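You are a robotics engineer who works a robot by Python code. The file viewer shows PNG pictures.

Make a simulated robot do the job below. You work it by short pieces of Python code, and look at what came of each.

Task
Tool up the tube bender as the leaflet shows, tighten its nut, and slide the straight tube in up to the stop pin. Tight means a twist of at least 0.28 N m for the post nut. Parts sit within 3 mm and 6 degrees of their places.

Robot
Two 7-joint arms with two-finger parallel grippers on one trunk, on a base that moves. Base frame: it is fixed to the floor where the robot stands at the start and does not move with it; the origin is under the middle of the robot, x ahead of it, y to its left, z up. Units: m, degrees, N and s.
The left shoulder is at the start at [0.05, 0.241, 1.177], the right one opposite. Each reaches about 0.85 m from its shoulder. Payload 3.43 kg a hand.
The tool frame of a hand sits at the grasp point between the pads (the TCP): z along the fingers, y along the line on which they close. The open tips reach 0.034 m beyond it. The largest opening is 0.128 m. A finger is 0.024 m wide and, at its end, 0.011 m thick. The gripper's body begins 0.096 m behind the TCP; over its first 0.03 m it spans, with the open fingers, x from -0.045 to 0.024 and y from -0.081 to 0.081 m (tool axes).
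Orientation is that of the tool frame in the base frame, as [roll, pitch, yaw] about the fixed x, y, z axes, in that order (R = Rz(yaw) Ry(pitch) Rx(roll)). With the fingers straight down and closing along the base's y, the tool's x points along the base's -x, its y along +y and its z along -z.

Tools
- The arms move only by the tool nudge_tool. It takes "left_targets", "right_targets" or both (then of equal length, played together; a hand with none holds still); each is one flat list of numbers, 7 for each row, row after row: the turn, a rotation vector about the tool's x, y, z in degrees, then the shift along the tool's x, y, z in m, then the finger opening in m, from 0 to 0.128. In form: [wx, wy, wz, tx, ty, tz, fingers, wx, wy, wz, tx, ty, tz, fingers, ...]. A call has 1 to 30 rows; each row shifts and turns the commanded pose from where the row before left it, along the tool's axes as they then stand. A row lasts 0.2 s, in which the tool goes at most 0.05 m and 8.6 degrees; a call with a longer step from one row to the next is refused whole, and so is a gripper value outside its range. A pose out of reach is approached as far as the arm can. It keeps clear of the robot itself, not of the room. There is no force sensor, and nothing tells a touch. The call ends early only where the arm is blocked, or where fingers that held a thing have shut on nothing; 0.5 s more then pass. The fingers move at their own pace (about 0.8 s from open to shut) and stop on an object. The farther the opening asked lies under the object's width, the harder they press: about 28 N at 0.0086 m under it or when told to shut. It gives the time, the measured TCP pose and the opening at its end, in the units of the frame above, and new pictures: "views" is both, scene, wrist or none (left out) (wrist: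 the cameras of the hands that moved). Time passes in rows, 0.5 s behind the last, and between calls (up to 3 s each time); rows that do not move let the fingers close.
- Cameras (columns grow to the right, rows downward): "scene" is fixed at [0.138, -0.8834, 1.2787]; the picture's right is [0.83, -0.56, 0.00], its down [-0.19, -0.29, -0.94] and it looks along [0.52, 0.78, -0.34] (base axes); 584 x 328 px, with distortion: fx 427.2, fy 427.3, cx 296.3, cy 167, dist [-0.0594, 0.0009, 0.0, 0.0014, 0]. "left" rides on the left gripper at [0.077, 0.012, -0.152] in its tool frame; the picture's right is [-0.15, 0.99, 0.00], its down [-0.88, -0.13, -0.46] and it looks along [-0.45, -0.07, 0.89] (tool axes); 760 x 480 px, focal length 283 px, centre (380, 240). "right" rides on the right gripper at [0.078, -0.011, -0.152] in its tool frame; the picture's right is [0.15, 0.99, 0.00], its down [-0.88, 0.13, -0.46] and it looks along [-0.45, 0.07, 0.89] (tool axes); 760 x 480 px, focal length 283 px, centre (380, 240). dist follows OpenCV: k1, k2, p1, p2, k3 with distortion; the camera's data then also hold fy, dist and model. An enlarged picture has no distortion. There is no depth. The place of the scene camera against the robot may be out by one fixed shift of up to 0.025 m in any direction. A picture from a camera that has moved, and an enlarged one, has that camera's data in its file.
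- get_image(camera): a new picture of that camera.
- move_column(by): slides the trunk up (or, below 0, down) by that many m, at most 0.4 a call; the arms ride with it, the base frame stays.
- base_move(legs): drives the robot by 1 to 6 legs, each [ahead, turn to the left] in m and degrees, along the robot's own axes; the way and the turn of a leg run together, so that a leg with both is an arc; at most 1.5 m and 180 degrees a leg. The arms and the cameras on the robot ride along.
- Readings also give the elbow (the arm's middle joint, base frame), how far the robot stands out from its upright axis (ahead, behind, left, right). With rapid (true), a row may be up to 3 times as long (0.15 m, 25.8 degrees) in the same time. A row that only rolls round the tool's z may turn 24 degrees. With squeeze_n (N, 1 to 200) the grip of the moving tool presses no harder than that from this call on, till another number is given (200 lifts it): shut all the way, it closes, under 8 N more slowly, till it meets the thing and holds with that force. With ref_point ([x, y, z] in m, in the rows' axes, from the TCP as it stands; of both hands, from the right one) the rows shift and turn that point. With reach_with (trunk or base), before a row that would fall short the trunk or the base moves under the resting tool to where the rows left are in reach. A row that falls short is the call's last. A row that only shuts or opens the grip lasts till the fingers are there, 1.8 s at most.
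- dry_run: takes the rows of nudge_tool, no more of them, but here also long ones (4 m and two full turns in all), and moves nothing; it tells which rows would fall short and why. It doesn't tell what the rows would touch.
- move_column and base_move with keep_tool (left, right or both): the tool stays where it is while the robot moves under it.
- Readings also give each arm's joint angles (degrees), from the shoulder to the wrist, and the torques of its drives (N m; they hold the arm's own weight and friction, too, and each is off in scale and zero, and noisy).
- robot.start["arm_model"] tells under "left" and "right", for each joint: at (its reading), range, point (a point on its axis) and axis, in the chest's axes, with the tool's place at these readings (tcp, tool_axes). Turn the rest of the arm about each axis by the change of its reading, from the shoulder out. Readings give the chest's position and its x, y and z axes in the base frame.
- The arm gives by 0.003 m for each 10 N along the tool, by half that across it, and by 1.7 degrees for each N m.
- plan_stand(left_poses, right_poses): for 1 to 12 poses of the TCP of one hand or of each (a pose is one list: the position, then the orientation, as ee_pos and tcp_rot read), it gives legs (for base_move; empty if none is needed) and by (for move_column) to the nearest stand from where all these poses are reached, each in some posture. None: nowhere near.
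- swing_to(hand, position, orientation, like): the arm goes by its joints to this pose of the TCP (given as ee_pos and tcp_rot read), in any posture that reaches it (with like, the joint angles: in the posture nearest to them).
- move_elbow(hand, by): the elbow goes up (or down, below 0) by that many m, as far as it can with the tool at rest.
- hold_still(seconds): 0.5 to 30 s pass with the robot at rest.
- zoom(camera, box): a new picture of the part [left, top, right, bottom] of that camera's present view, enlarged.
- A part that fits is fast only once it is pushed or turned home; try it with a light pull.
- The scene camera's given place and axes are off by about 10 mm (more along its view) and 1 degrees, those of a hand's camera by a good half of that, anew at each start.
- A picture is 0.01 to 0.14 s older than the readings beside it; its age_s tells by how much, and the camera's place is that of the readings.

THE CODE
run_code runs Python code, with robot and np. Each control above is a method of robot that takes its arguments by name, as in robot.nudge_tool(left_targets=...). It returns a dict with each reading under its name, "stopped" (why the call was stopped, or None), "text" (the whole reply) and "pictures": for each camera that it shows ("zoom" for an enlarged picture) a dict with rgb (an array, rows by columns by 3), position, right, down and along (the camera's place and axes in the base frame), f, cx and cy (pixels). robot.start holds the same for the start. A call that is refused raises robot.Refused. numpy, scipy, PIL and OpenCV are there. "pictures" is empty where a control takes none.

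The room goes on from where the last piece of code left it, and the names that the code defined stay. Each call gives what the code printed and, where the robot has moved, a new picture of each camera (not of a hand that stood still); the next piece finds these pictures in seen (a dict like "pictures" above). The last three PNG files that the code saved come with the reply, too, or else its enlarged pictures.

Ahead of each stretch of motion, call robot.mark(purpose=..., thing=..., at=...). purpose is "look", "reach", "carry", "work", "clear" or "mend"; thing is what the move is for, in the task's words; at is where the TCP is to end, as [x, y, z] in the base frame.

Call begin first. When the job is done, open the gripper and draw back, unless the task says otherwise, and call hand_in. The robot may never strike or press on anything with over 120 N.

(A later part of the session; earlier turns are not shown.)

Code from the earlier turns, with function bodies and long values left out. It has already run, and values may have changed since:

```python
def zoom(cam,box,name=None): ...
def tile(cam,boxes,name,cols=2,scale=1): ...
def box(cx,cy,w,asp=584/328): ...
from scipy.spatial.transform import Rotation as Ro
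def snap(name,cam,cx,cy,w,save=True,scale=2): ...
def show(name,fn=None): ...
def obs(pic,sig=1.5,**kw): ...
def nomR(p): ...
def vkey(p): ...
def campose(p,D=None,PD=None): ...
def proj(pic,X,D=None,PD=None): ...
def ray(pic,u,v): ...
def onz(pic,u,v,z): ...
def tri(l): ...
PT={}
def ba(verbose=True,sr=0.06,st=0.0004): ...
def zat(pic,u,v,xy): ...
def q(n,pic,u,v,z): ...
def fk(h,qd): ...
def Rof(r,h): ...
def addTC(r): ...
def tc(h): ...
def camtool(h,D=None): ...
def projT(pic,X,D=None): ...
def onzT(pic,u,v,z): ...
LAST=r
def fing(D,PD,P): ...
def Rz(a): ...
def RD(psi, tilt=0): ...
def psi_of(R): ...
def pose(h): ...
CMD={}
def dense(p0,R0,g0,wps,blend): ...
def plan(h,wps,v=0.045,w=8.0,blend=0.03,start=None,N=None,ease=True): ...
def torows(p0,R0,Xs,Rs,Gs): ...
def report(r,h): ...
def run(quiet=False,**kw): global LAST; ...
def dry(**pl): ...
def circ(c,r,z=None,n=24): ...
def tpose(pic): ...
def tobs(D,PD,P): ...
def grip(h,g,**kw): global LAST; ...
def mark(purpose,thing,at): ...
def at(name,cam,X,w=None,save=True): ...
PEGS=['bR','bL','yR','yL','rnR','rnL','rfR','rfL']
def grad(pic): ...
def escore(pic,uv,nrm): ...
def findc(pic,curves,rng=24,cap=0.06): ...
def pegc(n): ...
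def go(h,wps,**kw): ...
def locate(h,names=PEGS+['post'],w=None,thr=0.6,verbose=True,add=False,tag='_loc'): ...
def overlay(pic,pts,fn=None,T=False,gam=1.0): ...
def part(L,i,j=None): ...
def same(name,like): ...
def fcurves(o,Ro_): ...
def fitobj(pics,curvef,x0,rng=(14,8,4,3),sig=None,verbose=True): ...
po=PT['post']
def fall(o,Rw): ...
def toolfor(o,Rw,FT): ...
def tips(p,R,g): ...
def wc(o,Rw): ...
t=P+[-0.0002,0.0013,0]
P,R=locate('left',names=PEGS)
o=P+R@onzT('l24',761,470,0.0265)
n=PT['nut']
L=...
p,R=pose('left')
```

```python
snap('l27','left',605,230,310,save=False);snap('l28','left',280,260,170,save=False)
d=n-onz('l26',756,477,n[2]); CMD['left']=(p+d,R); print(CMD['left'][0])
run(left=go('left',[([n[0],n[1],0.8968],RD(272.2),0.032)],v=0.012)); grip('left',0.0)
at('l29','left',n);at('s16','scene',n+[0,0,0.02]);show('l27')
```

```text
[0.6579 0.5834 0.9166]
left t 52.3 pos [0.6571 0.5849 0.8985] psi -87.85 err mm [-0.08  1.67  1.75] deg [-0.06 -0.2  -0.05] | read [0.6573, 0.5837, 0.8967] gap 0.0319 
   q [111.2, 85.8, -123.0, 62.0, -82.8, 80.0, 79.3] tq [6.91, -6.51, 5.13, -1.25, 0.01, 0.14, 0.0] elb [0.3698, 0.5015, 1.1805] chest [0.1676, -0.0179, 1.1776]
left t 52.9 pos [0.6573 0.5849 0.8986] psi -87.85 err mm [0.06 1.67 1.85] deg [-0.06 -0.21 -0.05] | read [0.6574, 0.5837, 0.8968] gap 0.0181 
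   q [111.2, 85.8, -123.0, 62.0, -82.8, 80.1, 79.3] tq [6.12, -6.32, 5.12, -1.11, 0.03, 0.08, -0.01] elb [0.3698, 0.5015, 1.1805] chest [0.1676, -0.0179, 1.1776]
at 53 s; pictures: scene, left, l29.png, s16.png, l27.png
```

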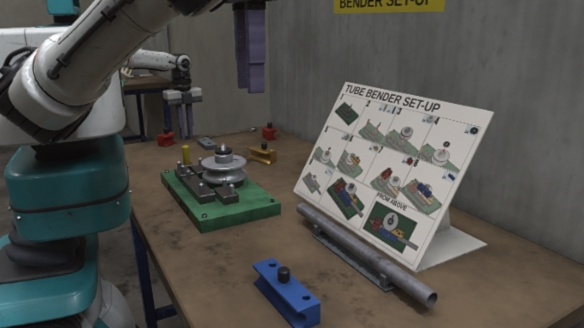

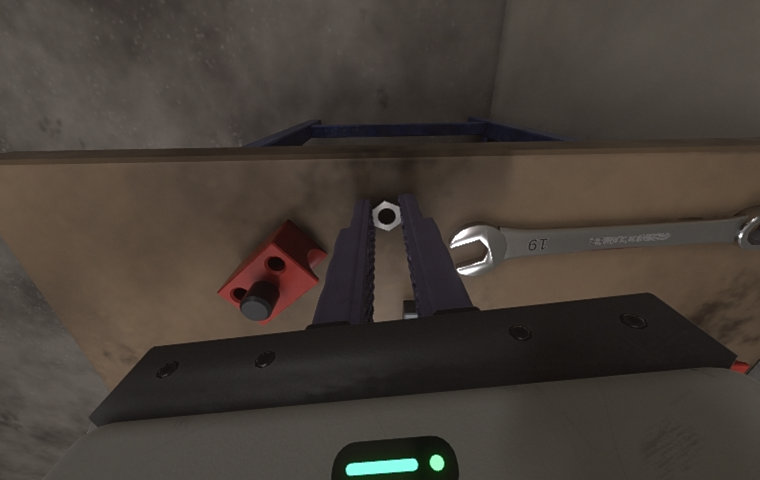

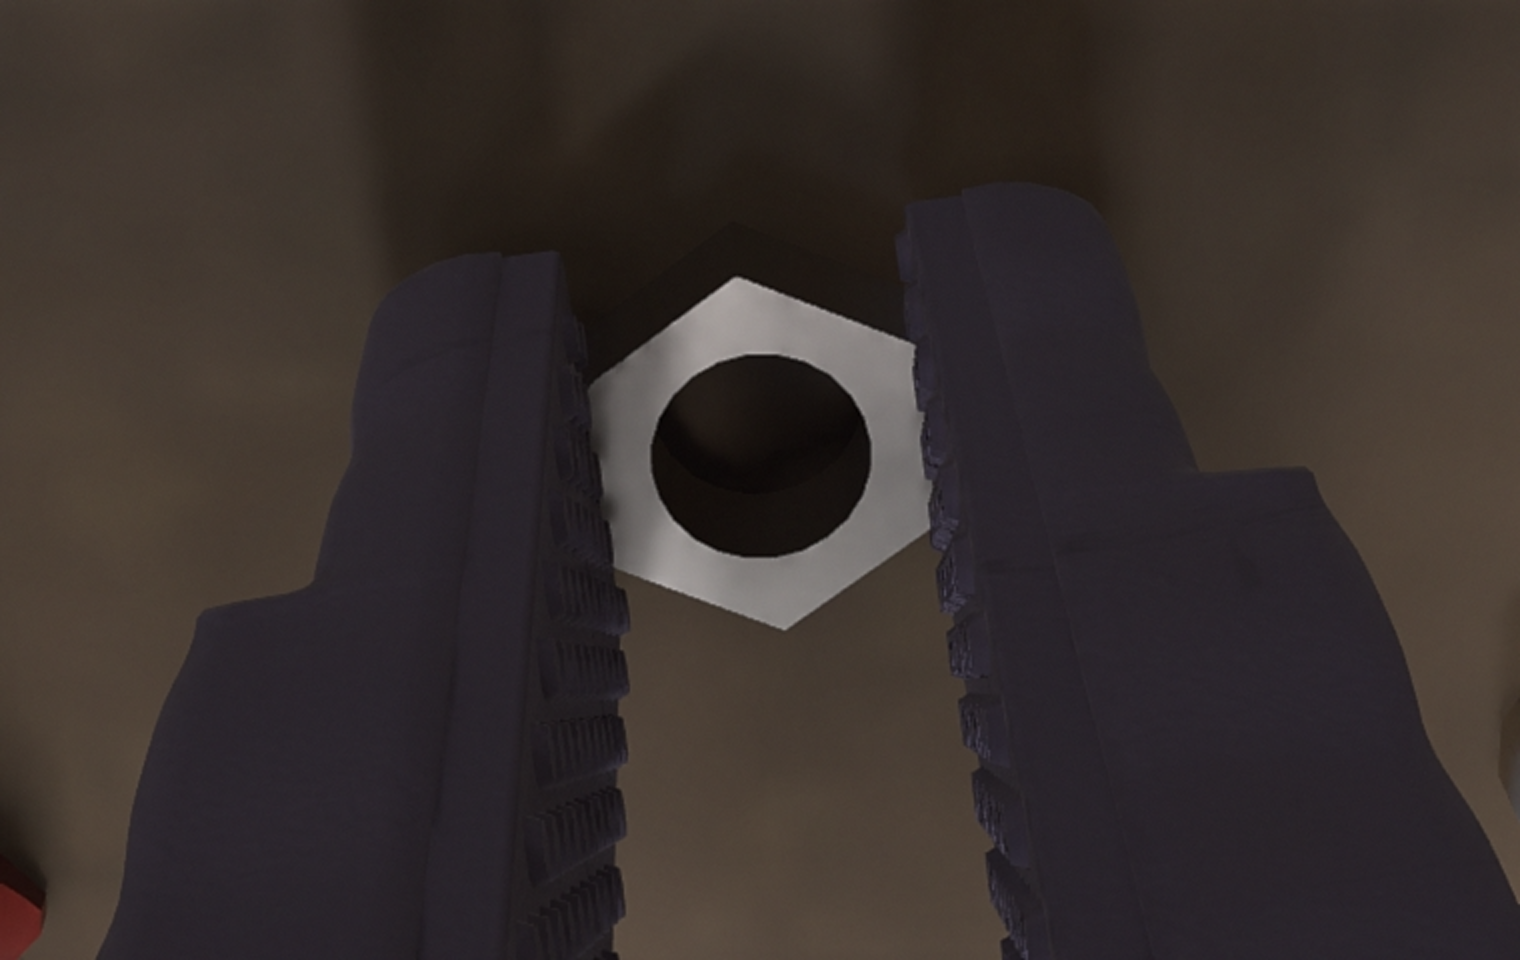

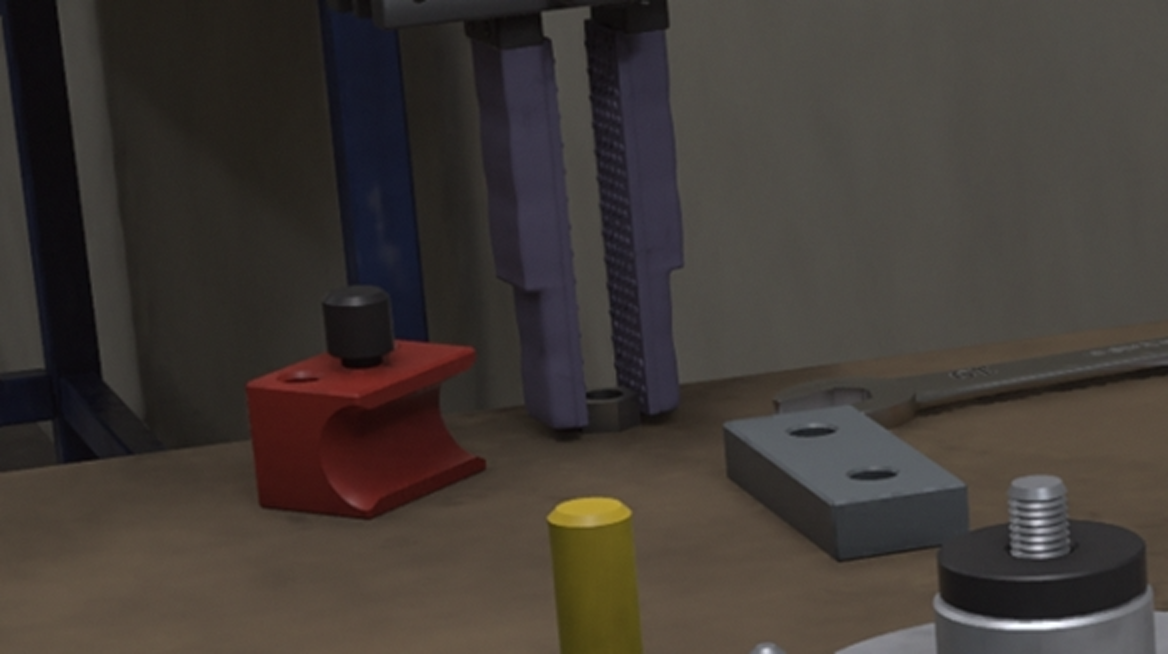

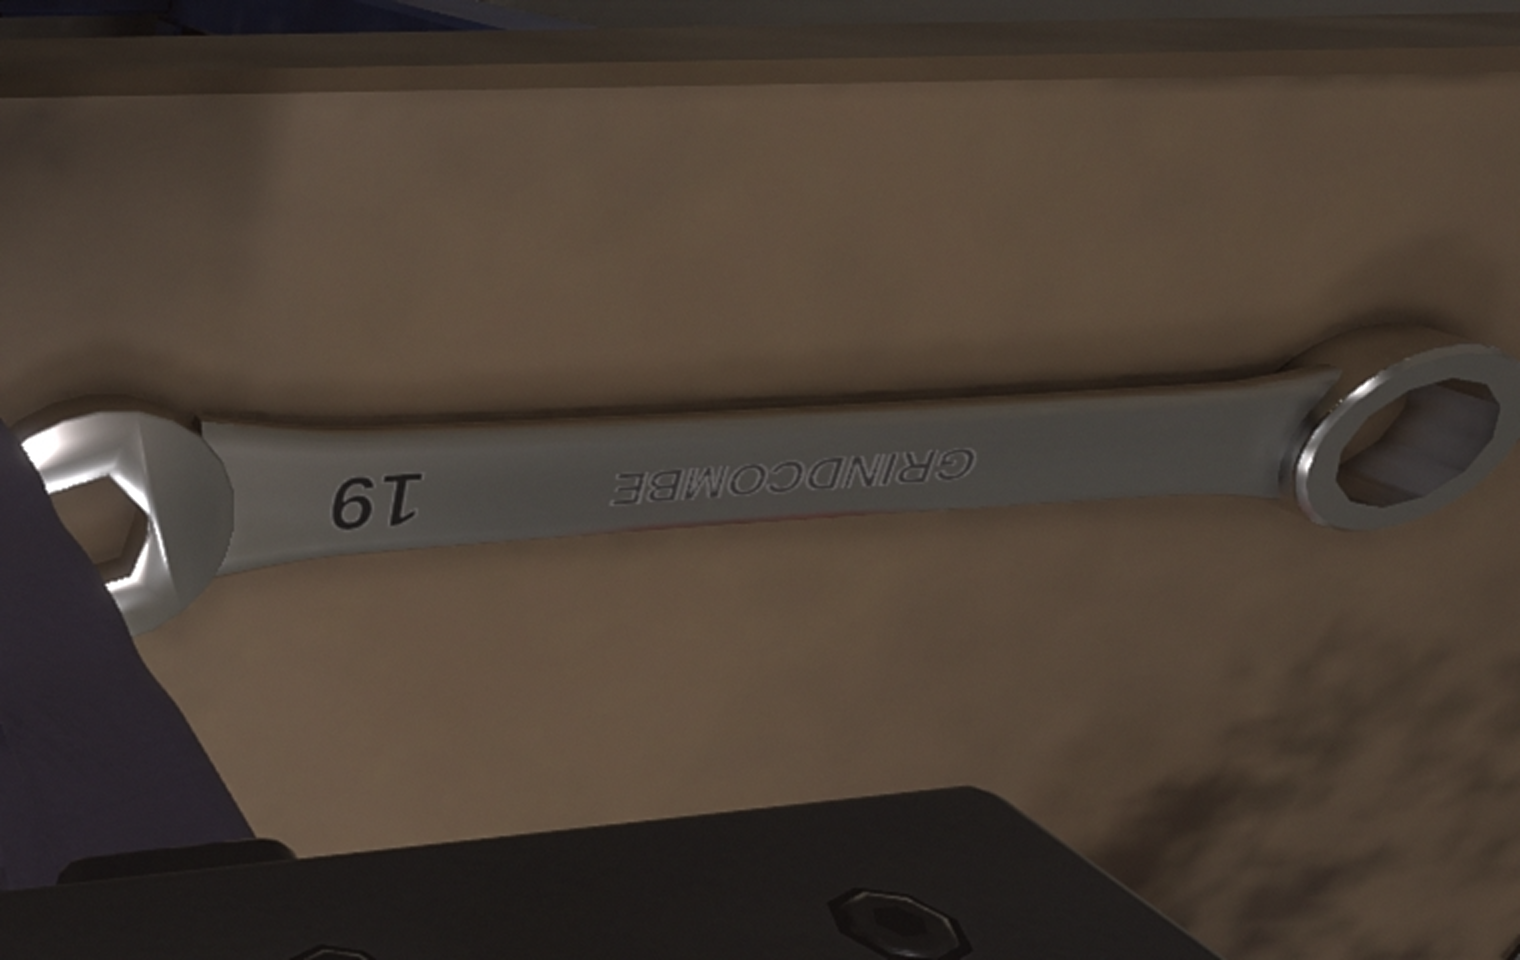

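```python
for z in(0.026,0.027,0.028):
    a=onzT('l29',736,276,z);b=onzT('l29',787,630,z); print(z,(a+b)/2,np.linalg.norm(a-b))
p,R=CMD['left']; mark('carry','post nut',[po[0],po[1],1.027])
L=go('left',[(p+[0,0,0.035],R),([0.635,0.47,1.03],RD(268)),([po[0],po[1],1.055],RD(252)),([po[0],po[1],1.035],RD(252))],blend=0.04); dry(left=L)
run(left=L)
P,R=locate('left',names=PEGS,add=True,tag='E')
same('l30','l29')
NT=(onzT('l29',736,276,0.027)+onzT('l29',787,630,0.027))/2
o=P+R@NT; print(o)
def hexa(o,ang,r=0.01097,n=7):
    V=np.array([[r*np.cos(np.radians(ang+60*k)),r*np.sin(np.radians(ang+60*k)),0] for k in range(7)])+o
    return [V[k]+np.linspace(0.12,0.88,n)[:,None]*(V[k+1]-V[k]) for k in range(6)]
at('s15','scene',po);at('r17','right',po); locate('right',names=PEGS)
for k in('l30','s15','r17'): overlay(k,[np.concatenate(hexa(o,psi_of(R))),circ(o,0.0063),circ(po,0.005)],gam=0.7)
```

```text
0.026 [0.0008 0.0002 0.026 ] 0.02176160628642648
0.027 [0.0004 0.0001 0.027 ] 0.02188428221617605
0.028 [0.     0.0001 0.028 ] 0.02200695814592559
every row is in reach [16]
left t 56.5 pos [0.5408 0.0228 1.0367] psi -108.02 err mm [-1.64  1.31  1.69] deg [ 0.24 -0.37 -0.02] | read [0.5396, 0.0213, 1.0349] gap 0.0181 
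   q [120.7, 35.4, -104.8, 119.2, -66.7, 81.8, 163.0] tq [10.9, -0.01, 5.03, -2.44, -0.02, 0.02, 0.0] elb [0.5264, 0.3193, 1.3076] chest [0.1685, -0.0166, 1.1774]
located by [('bL', 0.0), ('yR', 0.2), ('yL', 0.5), ('rnR', 0.5), ('rnL', 0.3), ('rfR', 0.4), ('rfL', 0.4)] 
  pos [0.541  0.0216 1.0364] psi -107.94 zaxis [ 0.0062  0.0041 -1.    ] vs cmd mm [-1.5   0.02  1.43] deg [ 0.23 -0.36  0.06]
[0.5414 0.022  1.0094]
located by [('bR', 0.3), ('bL', 0.3), ('yR', 0.1), ('yL', 0.4), ('rnR', 0.4), ('rnL', 0.3), ('rfR', 0.0), ('rfL', 0.1)] 
  pos [ 0.4515 -0.2919  1.1985] psi -11.84 zaxis [-0.0014  0.0024 -1.    ] vs cmd mm [ 1.45 -1.86 -1.55] deg [0.14 0.08 0.16]
at 57 s; pictures: scene, left, l30.png, s15.png, r17.png
```

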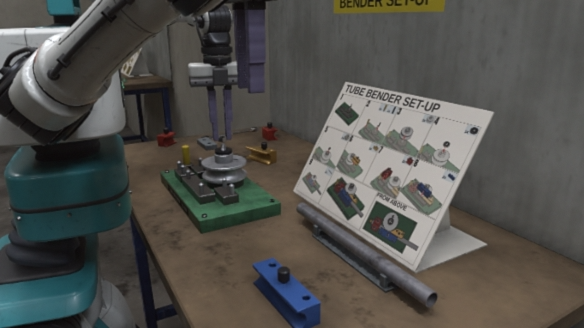

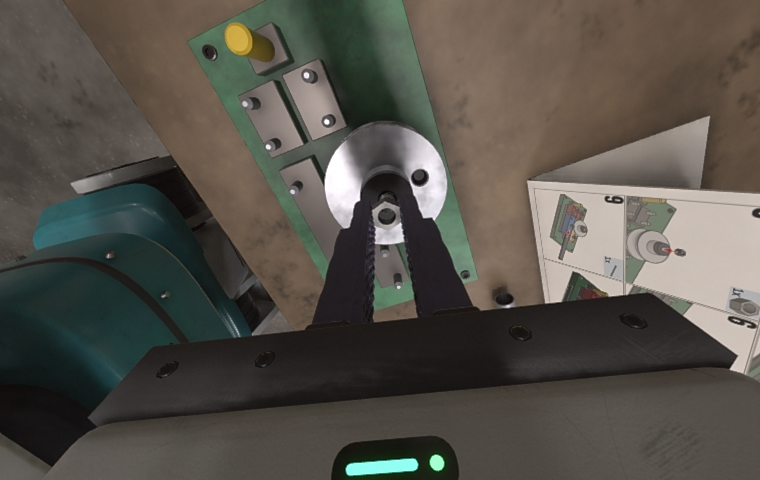

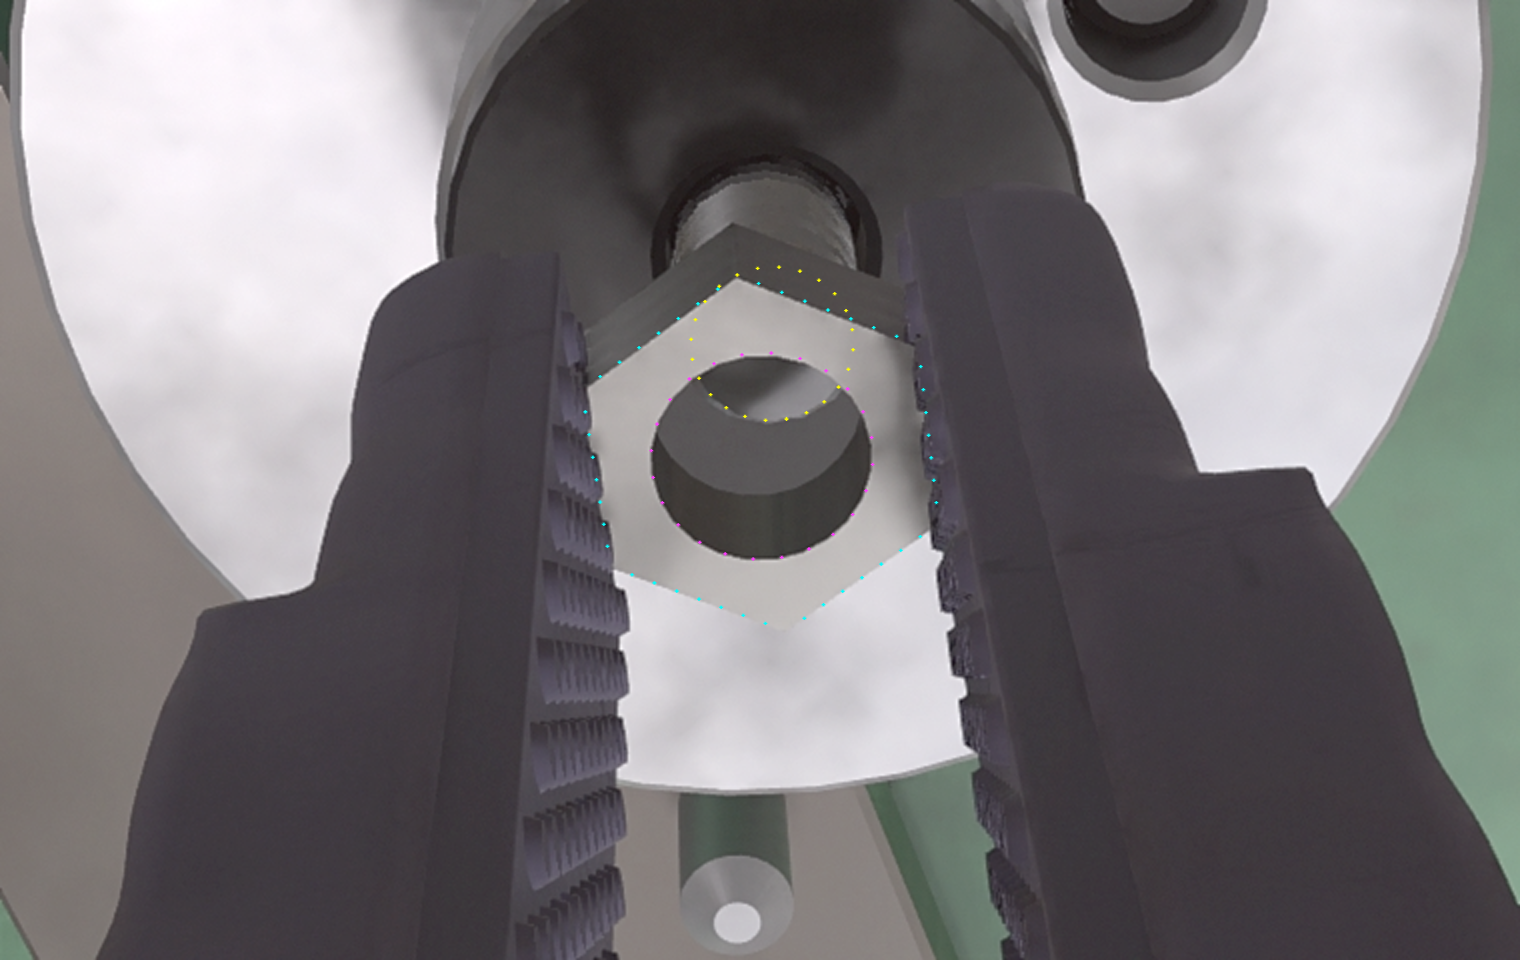

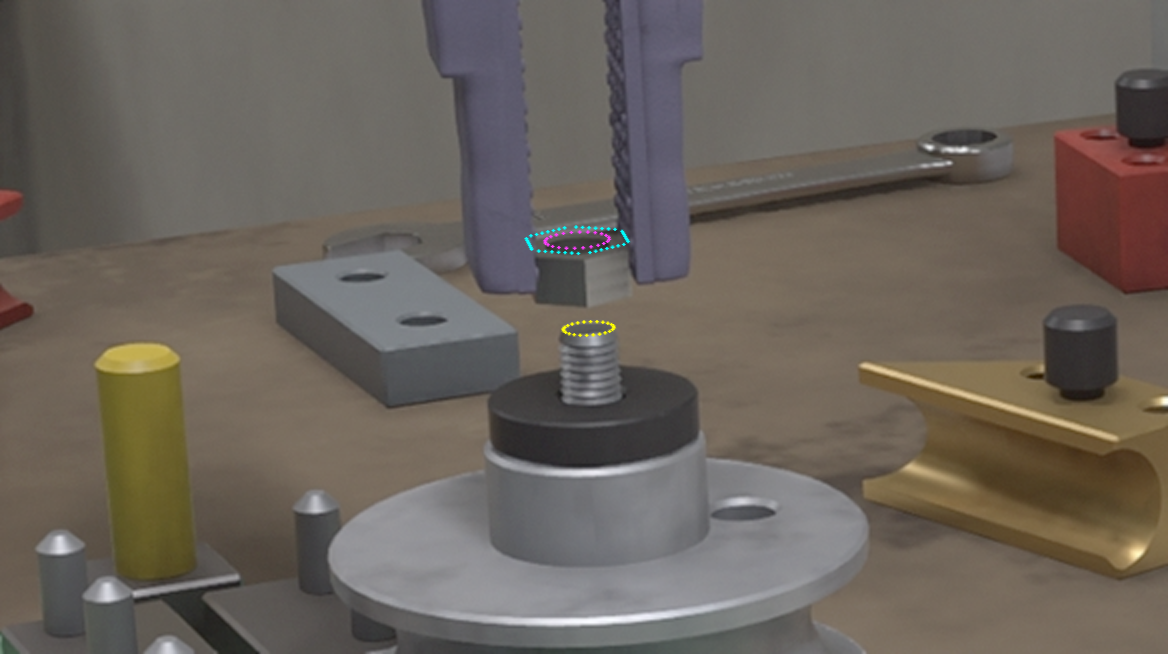

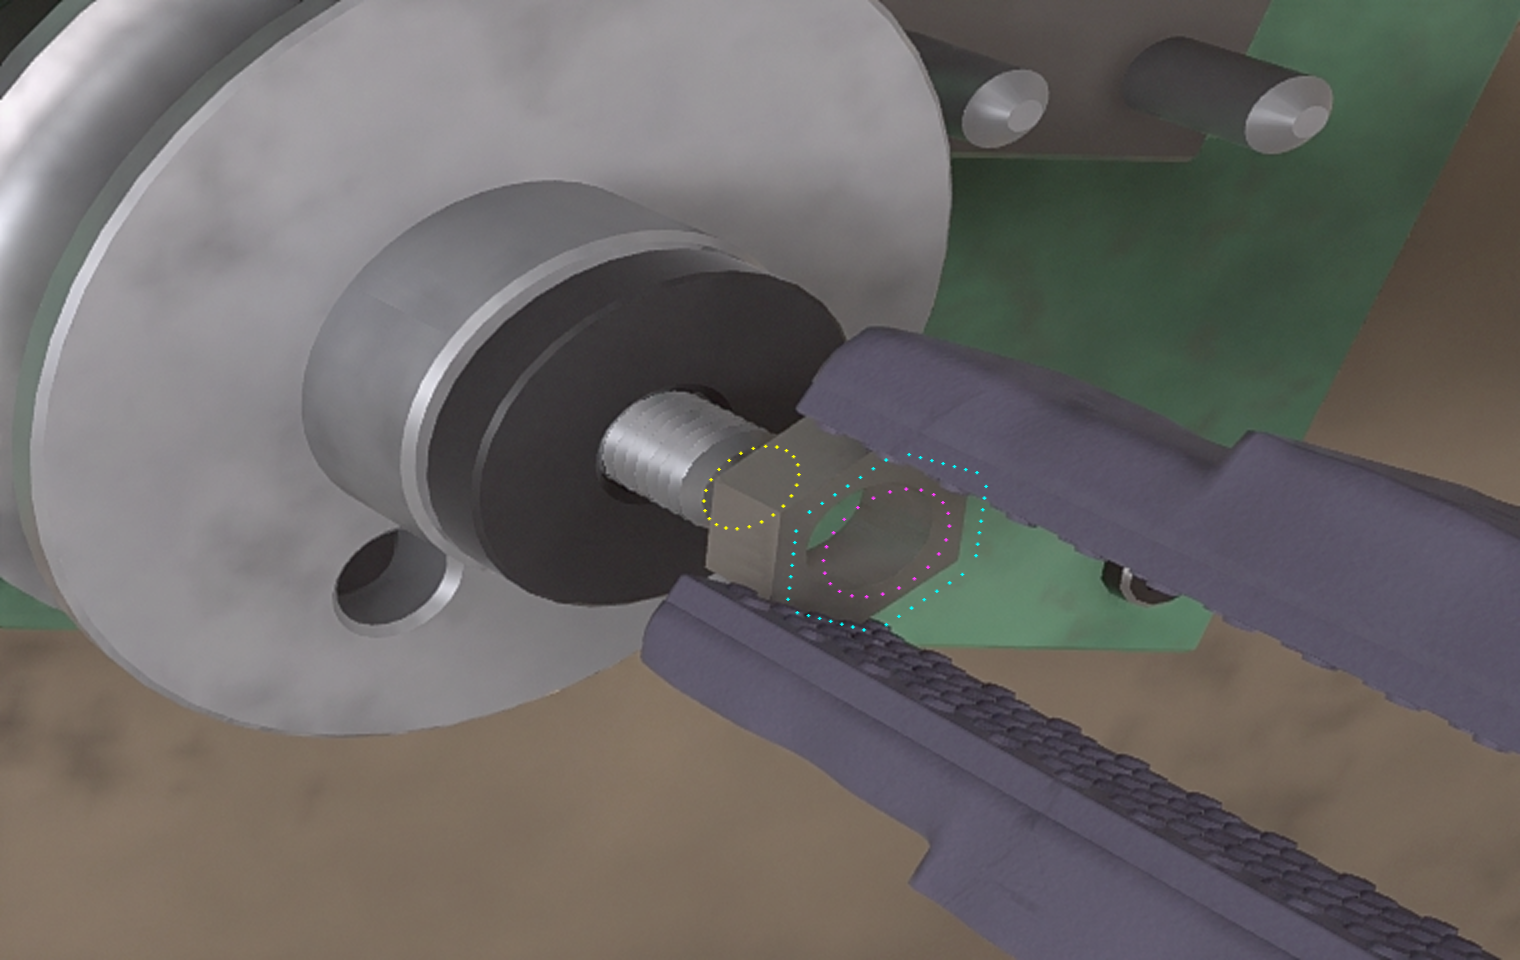

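```python
o=tri([('r17',868,536),('l30',761,459),('s15',578,244)]); NT=R.T@(o-P); print(o,NT)
CMD['left']=(P,R); Rn=RD(252)
def nutpose(zb,Rn): return np.array([po[0],po[1],zb+0.010])-Rn@NT,Rn
run(left=go('left',[nutpose(0.9945,Rn),nutpose(0.9880,Rn)],v=0.003,blend=0.001))
P,R=locate('left',names=PEGS); o=P+R@NT; print(o)
same('l30','l29');at('s15','scene',po)
for k in('l30','s15'): overlay(k,[np.concatenate(hexa(o,psi_of(R))),circ(o,0.0063),circ(po,0.005)],gam=0.7)
```

```text
[0.5411 0.0213 1.0084] [-0.0003  0.0001  0.028 ]
left t 57.7 pos [0.5434 0.0225 1.0261] psi -107.93 err mm [0.91 0.62 0.02] deg [-0.21 -0.16  0.07] | read [0.5427, 0.0214, 1.0251] gap 0.0181 
   q [119.6, 35.8, -105.6, 119.7, -68.0, 80.6, 162.9] tq [10.7, -0.49, 5.08, -2.3, -0.01, 0.05, 0.02] elb [0.5269, 0.3214, 1.3005] chest [0.1684, -0.0168, 1.1774]
located by [('bL', 0.4), ('yR', 0.5), ('yL', 0.2), ('rnR', 0.2), ('rnL', 0.2), ('rfR', 0.8), ('rfL', 0.6)] 
  pos [0.5423 0.022  1.0264] psi -107.93 zaxis [ 0.0017 -0.0033 -1.    ] vs cmd mm [-0.19  0.12  0.35] deg [-0.19 -0.1   0.07]
[0.5423 0.0216 0.9984]
at 58 s; pictures: scene, left, l30.png, s15.png
```

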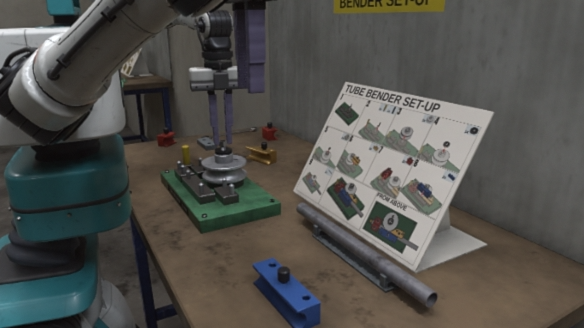

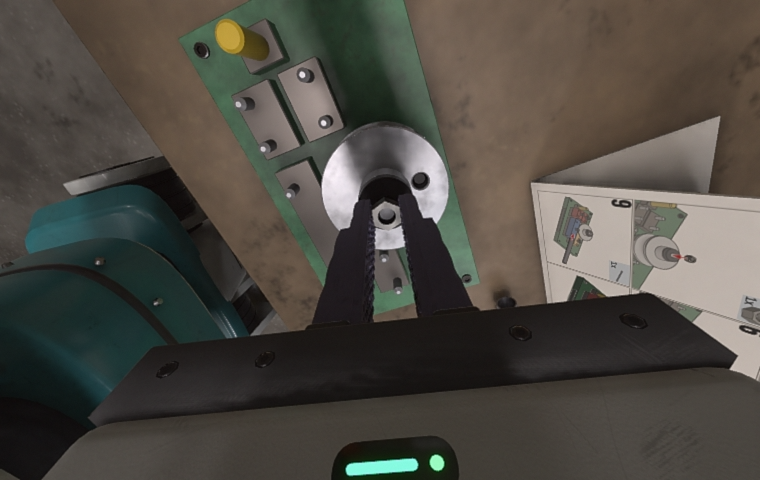

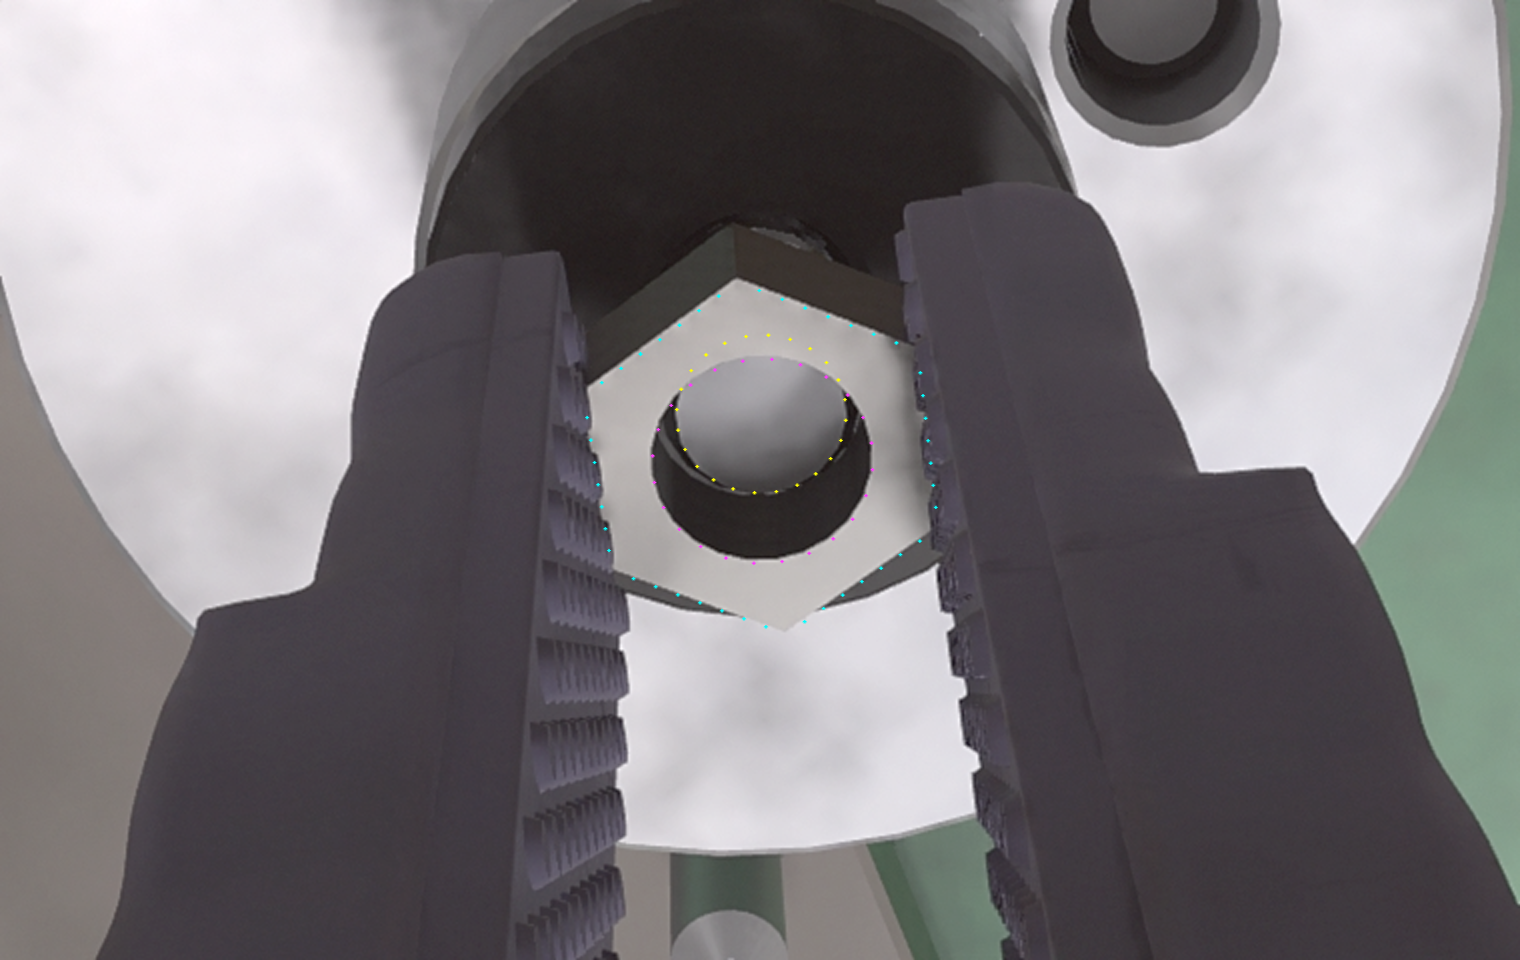

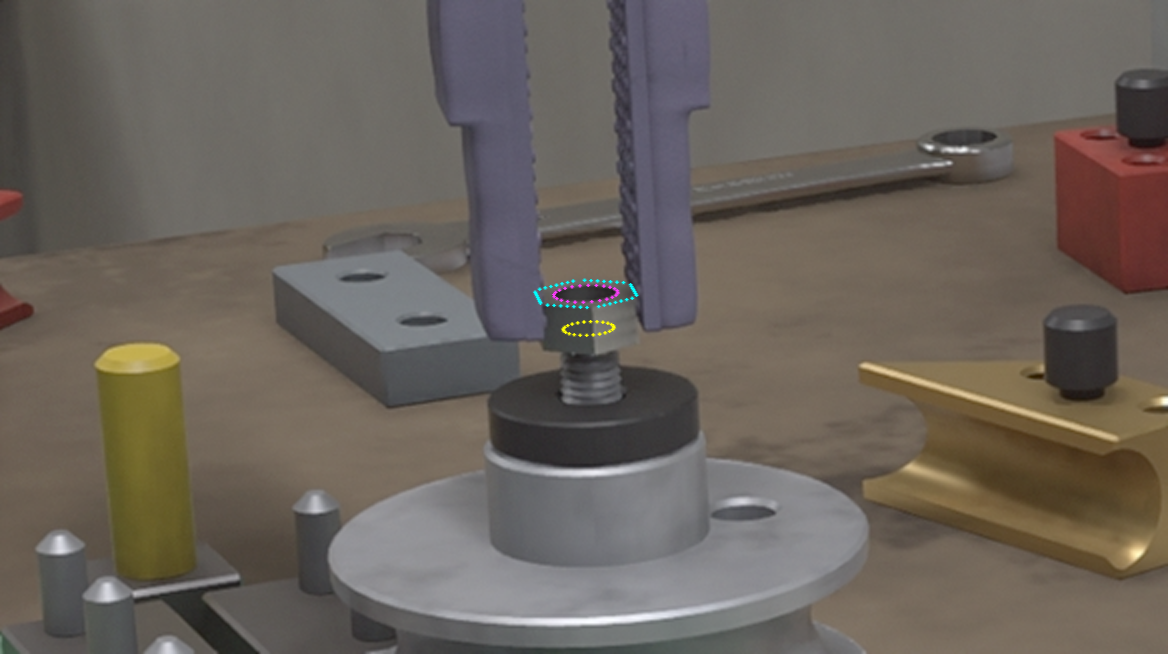

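```python
CMD['left']=(P,R)
def rowsplan(h,rows):
    p,R=CMD[h]; X=[];Rs=[]
    for r in rows:
        p=p+R@np.array(r[3:6]); R=R@Ro.from_rotvec(r[:3],degrees=True).as_matrix(); X.append(p);Rs.append(R)
    return {'rows':np.array(rows,float),'end':(p,R),'X':X,'R':Rs}
def roll(a,g,step=23.9):
    n=int(np.ceil(abs(a)/step)); return [[0,0,a/n,0,0,0,g]]*n
mark('work','post nut',[po[0],po[1],1.024])
run(left=rowsplan('left',[[0,0,4,0,0,0.002,0]]+roll(320,0,20)))
P,R=locate('left',names=PEGS); o=P+R@NT; print(o)
same('l30','l29');at('s15','scene',po)
for k in('l30','s15'): overlay(k,[np.concatenate(hexa(o,psi_of(R))),circ(o,0.0063),circ(po,0.005)],gam=0.7)
```

```text
left t 61.6 pos [0.5432 0.0225 1.0235] psi -72.18 err mm [ 0.87  0.49 -0.86] deg [ 0.02  0.1  -0.25] | read [0.5431, 0.0223, 1.023] gap 0.0181 
   q [96.2, 36.7, -80.2, 119.7, -79.0, 99.0, -155.9] tq [11.1, 0.48, 5.54, -1.59, 0.17, 0.01, -0.03] elb [0.5562, 0.3223, 1.2097] chest [0.1685, -0.0168, 1.1772]
located by [('bR', 0.5), ('bL', 0.2), ('rnR', 0.7), ('rnL', 0.4), ('rfR', 0.6), ('rfL', 0.3)] 
  pos [0.5426 0.0218 1.0241] psi -72.18 zaxis [-0.0005 -0.0026 -1.    ] vs cmd mm [ 0.28 -0.17 -0.27] deg [ 0.04  0.13 -0.24]
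[0.5427 0.0215 0.9961]
at 62 s; pictures: scene, left, l30.png, s15.png
```

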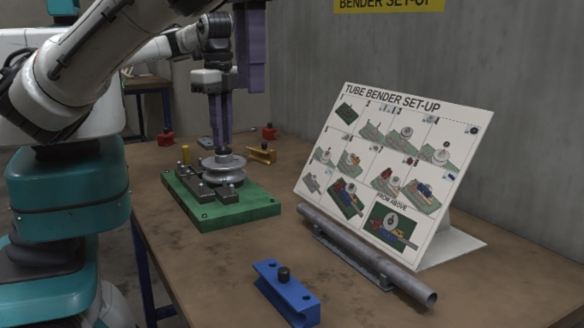

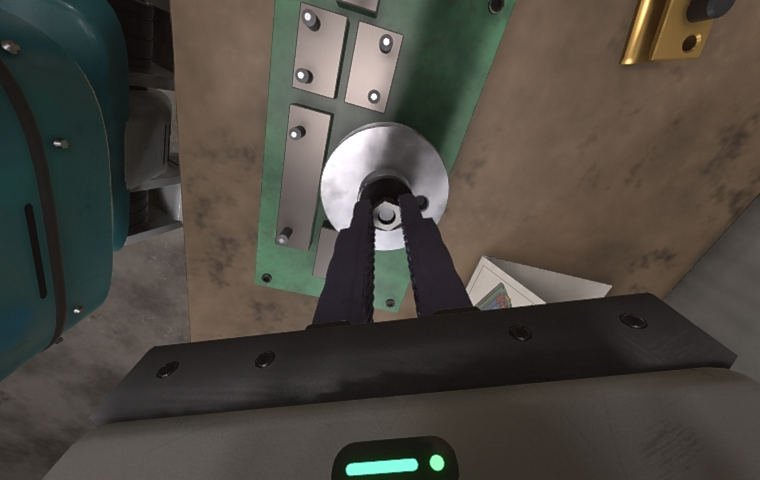

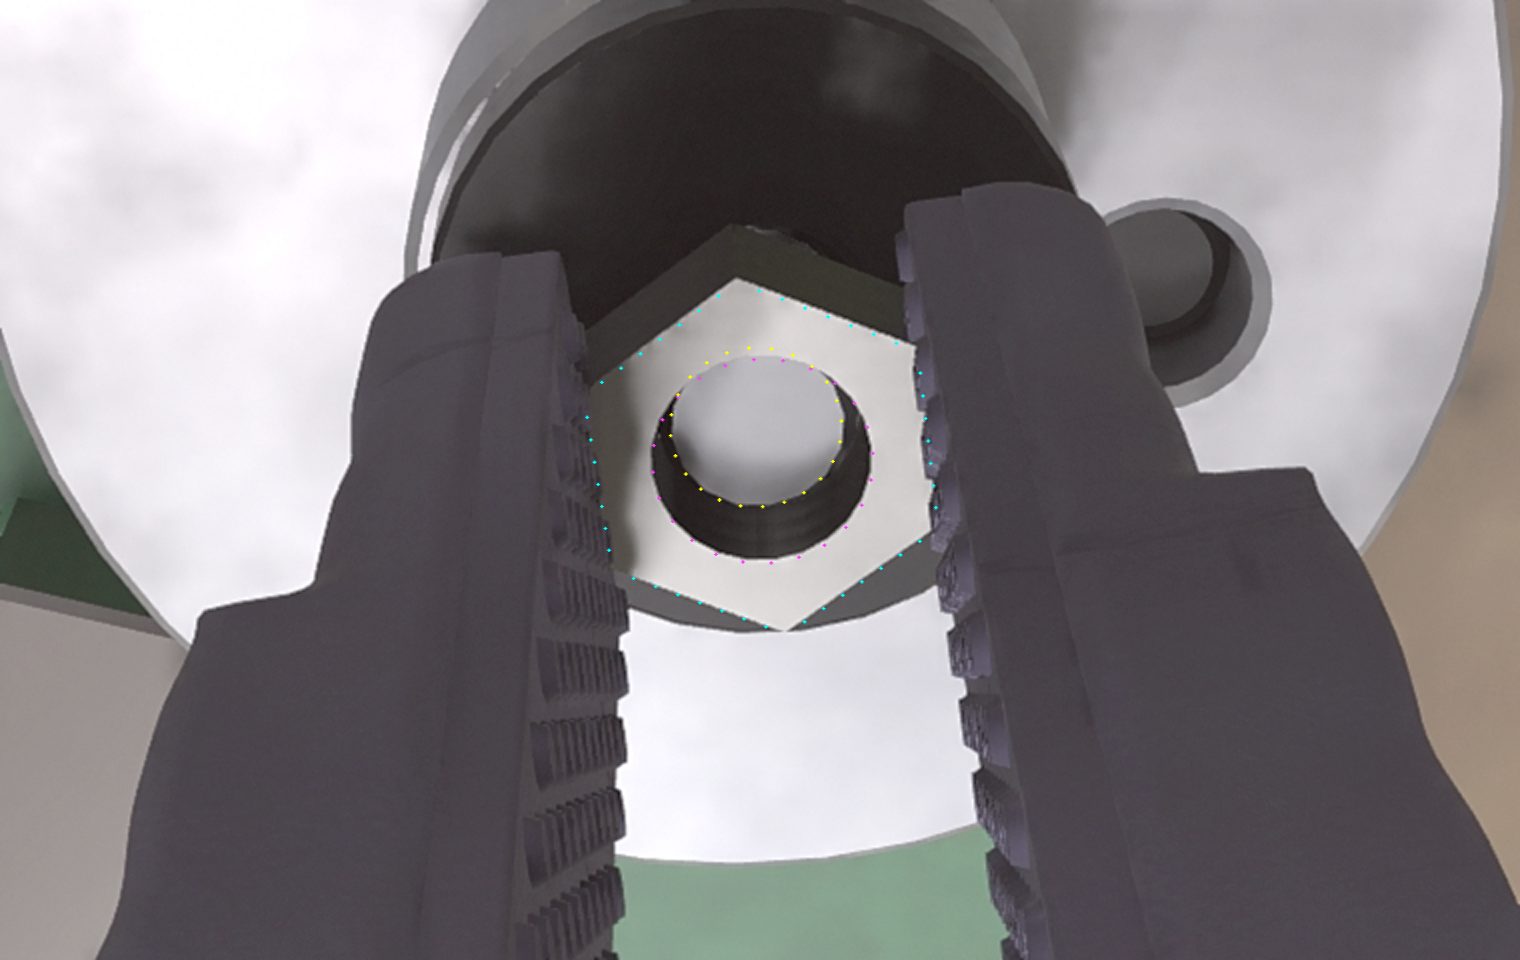

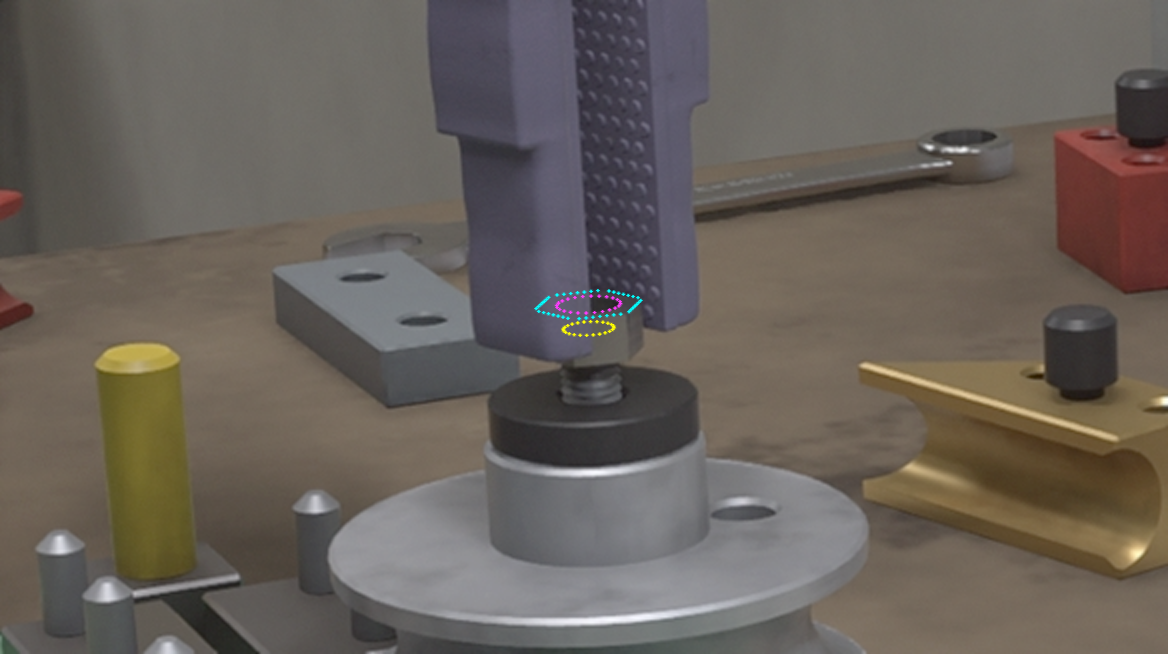

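```python
CMD['left']=(P,R)
run(left=rowsplan('left',[[0,0,0,0,0,0.002,0]]))
P,R=locate('left',names=PEGS); o=P+R@NT; print(o)
```

```text
left t 62.2 pos [0.5425 0.0211 1.0221] psi -72.06 err mm [-0.07 -0.71  0.01] deg [ 0.06 -0.02  0.12] | read [0.5422, 0.0215, 1.0221] gap 0.018 
   q [96.0, 36.7, -80.4, 119.8, -79.2, 98.8, -155.7] tq [12.38, -0.32, 5.69, -1.33, -0.08, 0.13, 0.02] elb [0.5539, 0.318, 1.2063] chest [0.1685, -0.0168, 1.1771]
located by [('bR', 0.3), ('bL', 0.1), ('rnR', 0.4), ('rfR', 0.2), ('rfL', 0.2)] 
  pos [0.5424 0.0217 1.0222] psi -72.03 zaxis [-0.0003 -0.0006 -1.    ] vs cmd mm [-0.18 -0.14  0.12] deg [ 0.11 -0.02  0.15]
[0.5426 0.0214 0.9942]
at 62 s; pictures: scene, 444_zoom.png, 445_zoom.png, 446_zoom.png
```

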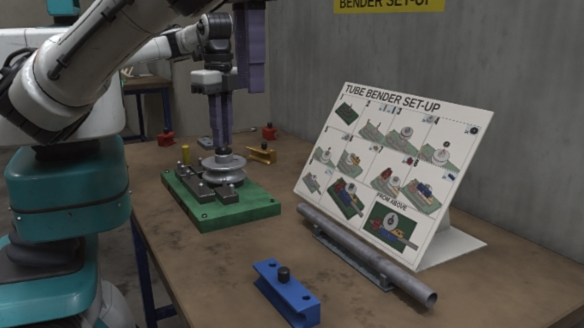

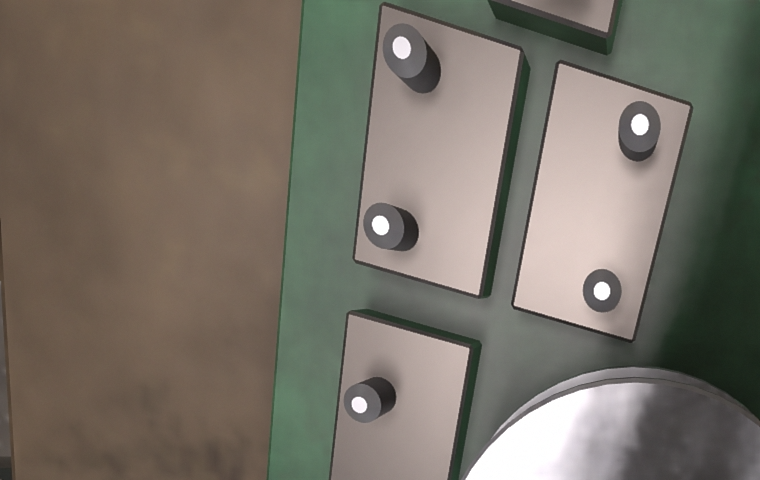

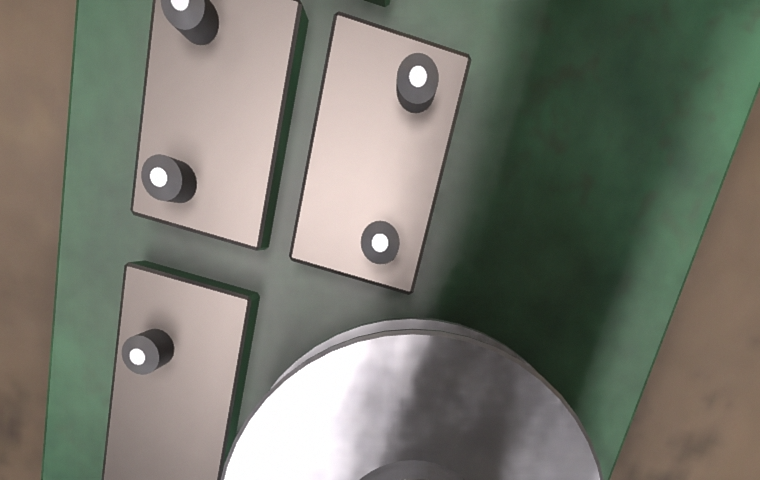

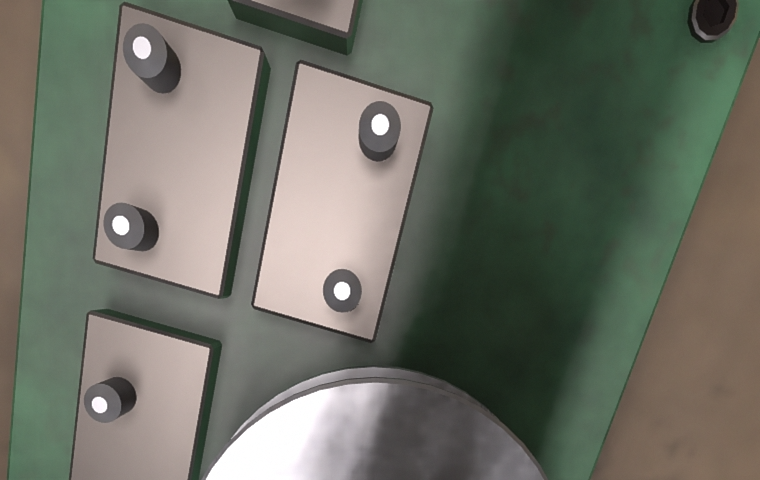

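```python
CMD['left']=(P,R)
run(left=rowsplan('left',roll(-320,0)+[[0,0,-2,0,0,0.002,0],[0,0,0,0,0,0.002,0]]))
P,R=locate('left',names=PEGS); o=P+R@NT; print(o)
same('l30','l29');at('s15','scene',po)
for k in('l30','s15'): overlay(k,[np.concatenate(hexa(o,psi_of(R))),circ(o,0.0063),circ(po,0.005)],gam=0.7)
```

```text
left t 65.5 pos [0.5425 0.0215 1.0217] psi -110.24 err mm [ 0.08 -0.18  3.5 ] deg [-0.31 -0.28 -0.21] | read [0.5422, 0.0214, 1.0218] gap 0.0205 
   q [118.3, 36.0, -104.9, 120.0, -69.3, 80.7, 161.1] tq [8.79, -1.3, 3.45, -2.0, 0.16, -0.31, 0.3] elb [0.5315, 0.3195, 1.2948] chest [0.168, -0.0167, 1.1772]
located by [('bL', 0.1), ('yR', 0.1), ('yL', 0.1), ('rnR', 0.2), ('rnL', 0.3), ('rfR', 0.5), ('rfL', 0.4)] 
  pos [0.5423 0.0217 1.0218] psi -110.28 zaxis [ 0.0045 -0.0057 -1.    ] vs cmd mm [-0.11  0.05  3.54] deg [-0.29 -0.28 -0.26]
[0.5424 0.0212 0.9937]
at 66 s; pictures: scene, left, l30.png, s15.png
```

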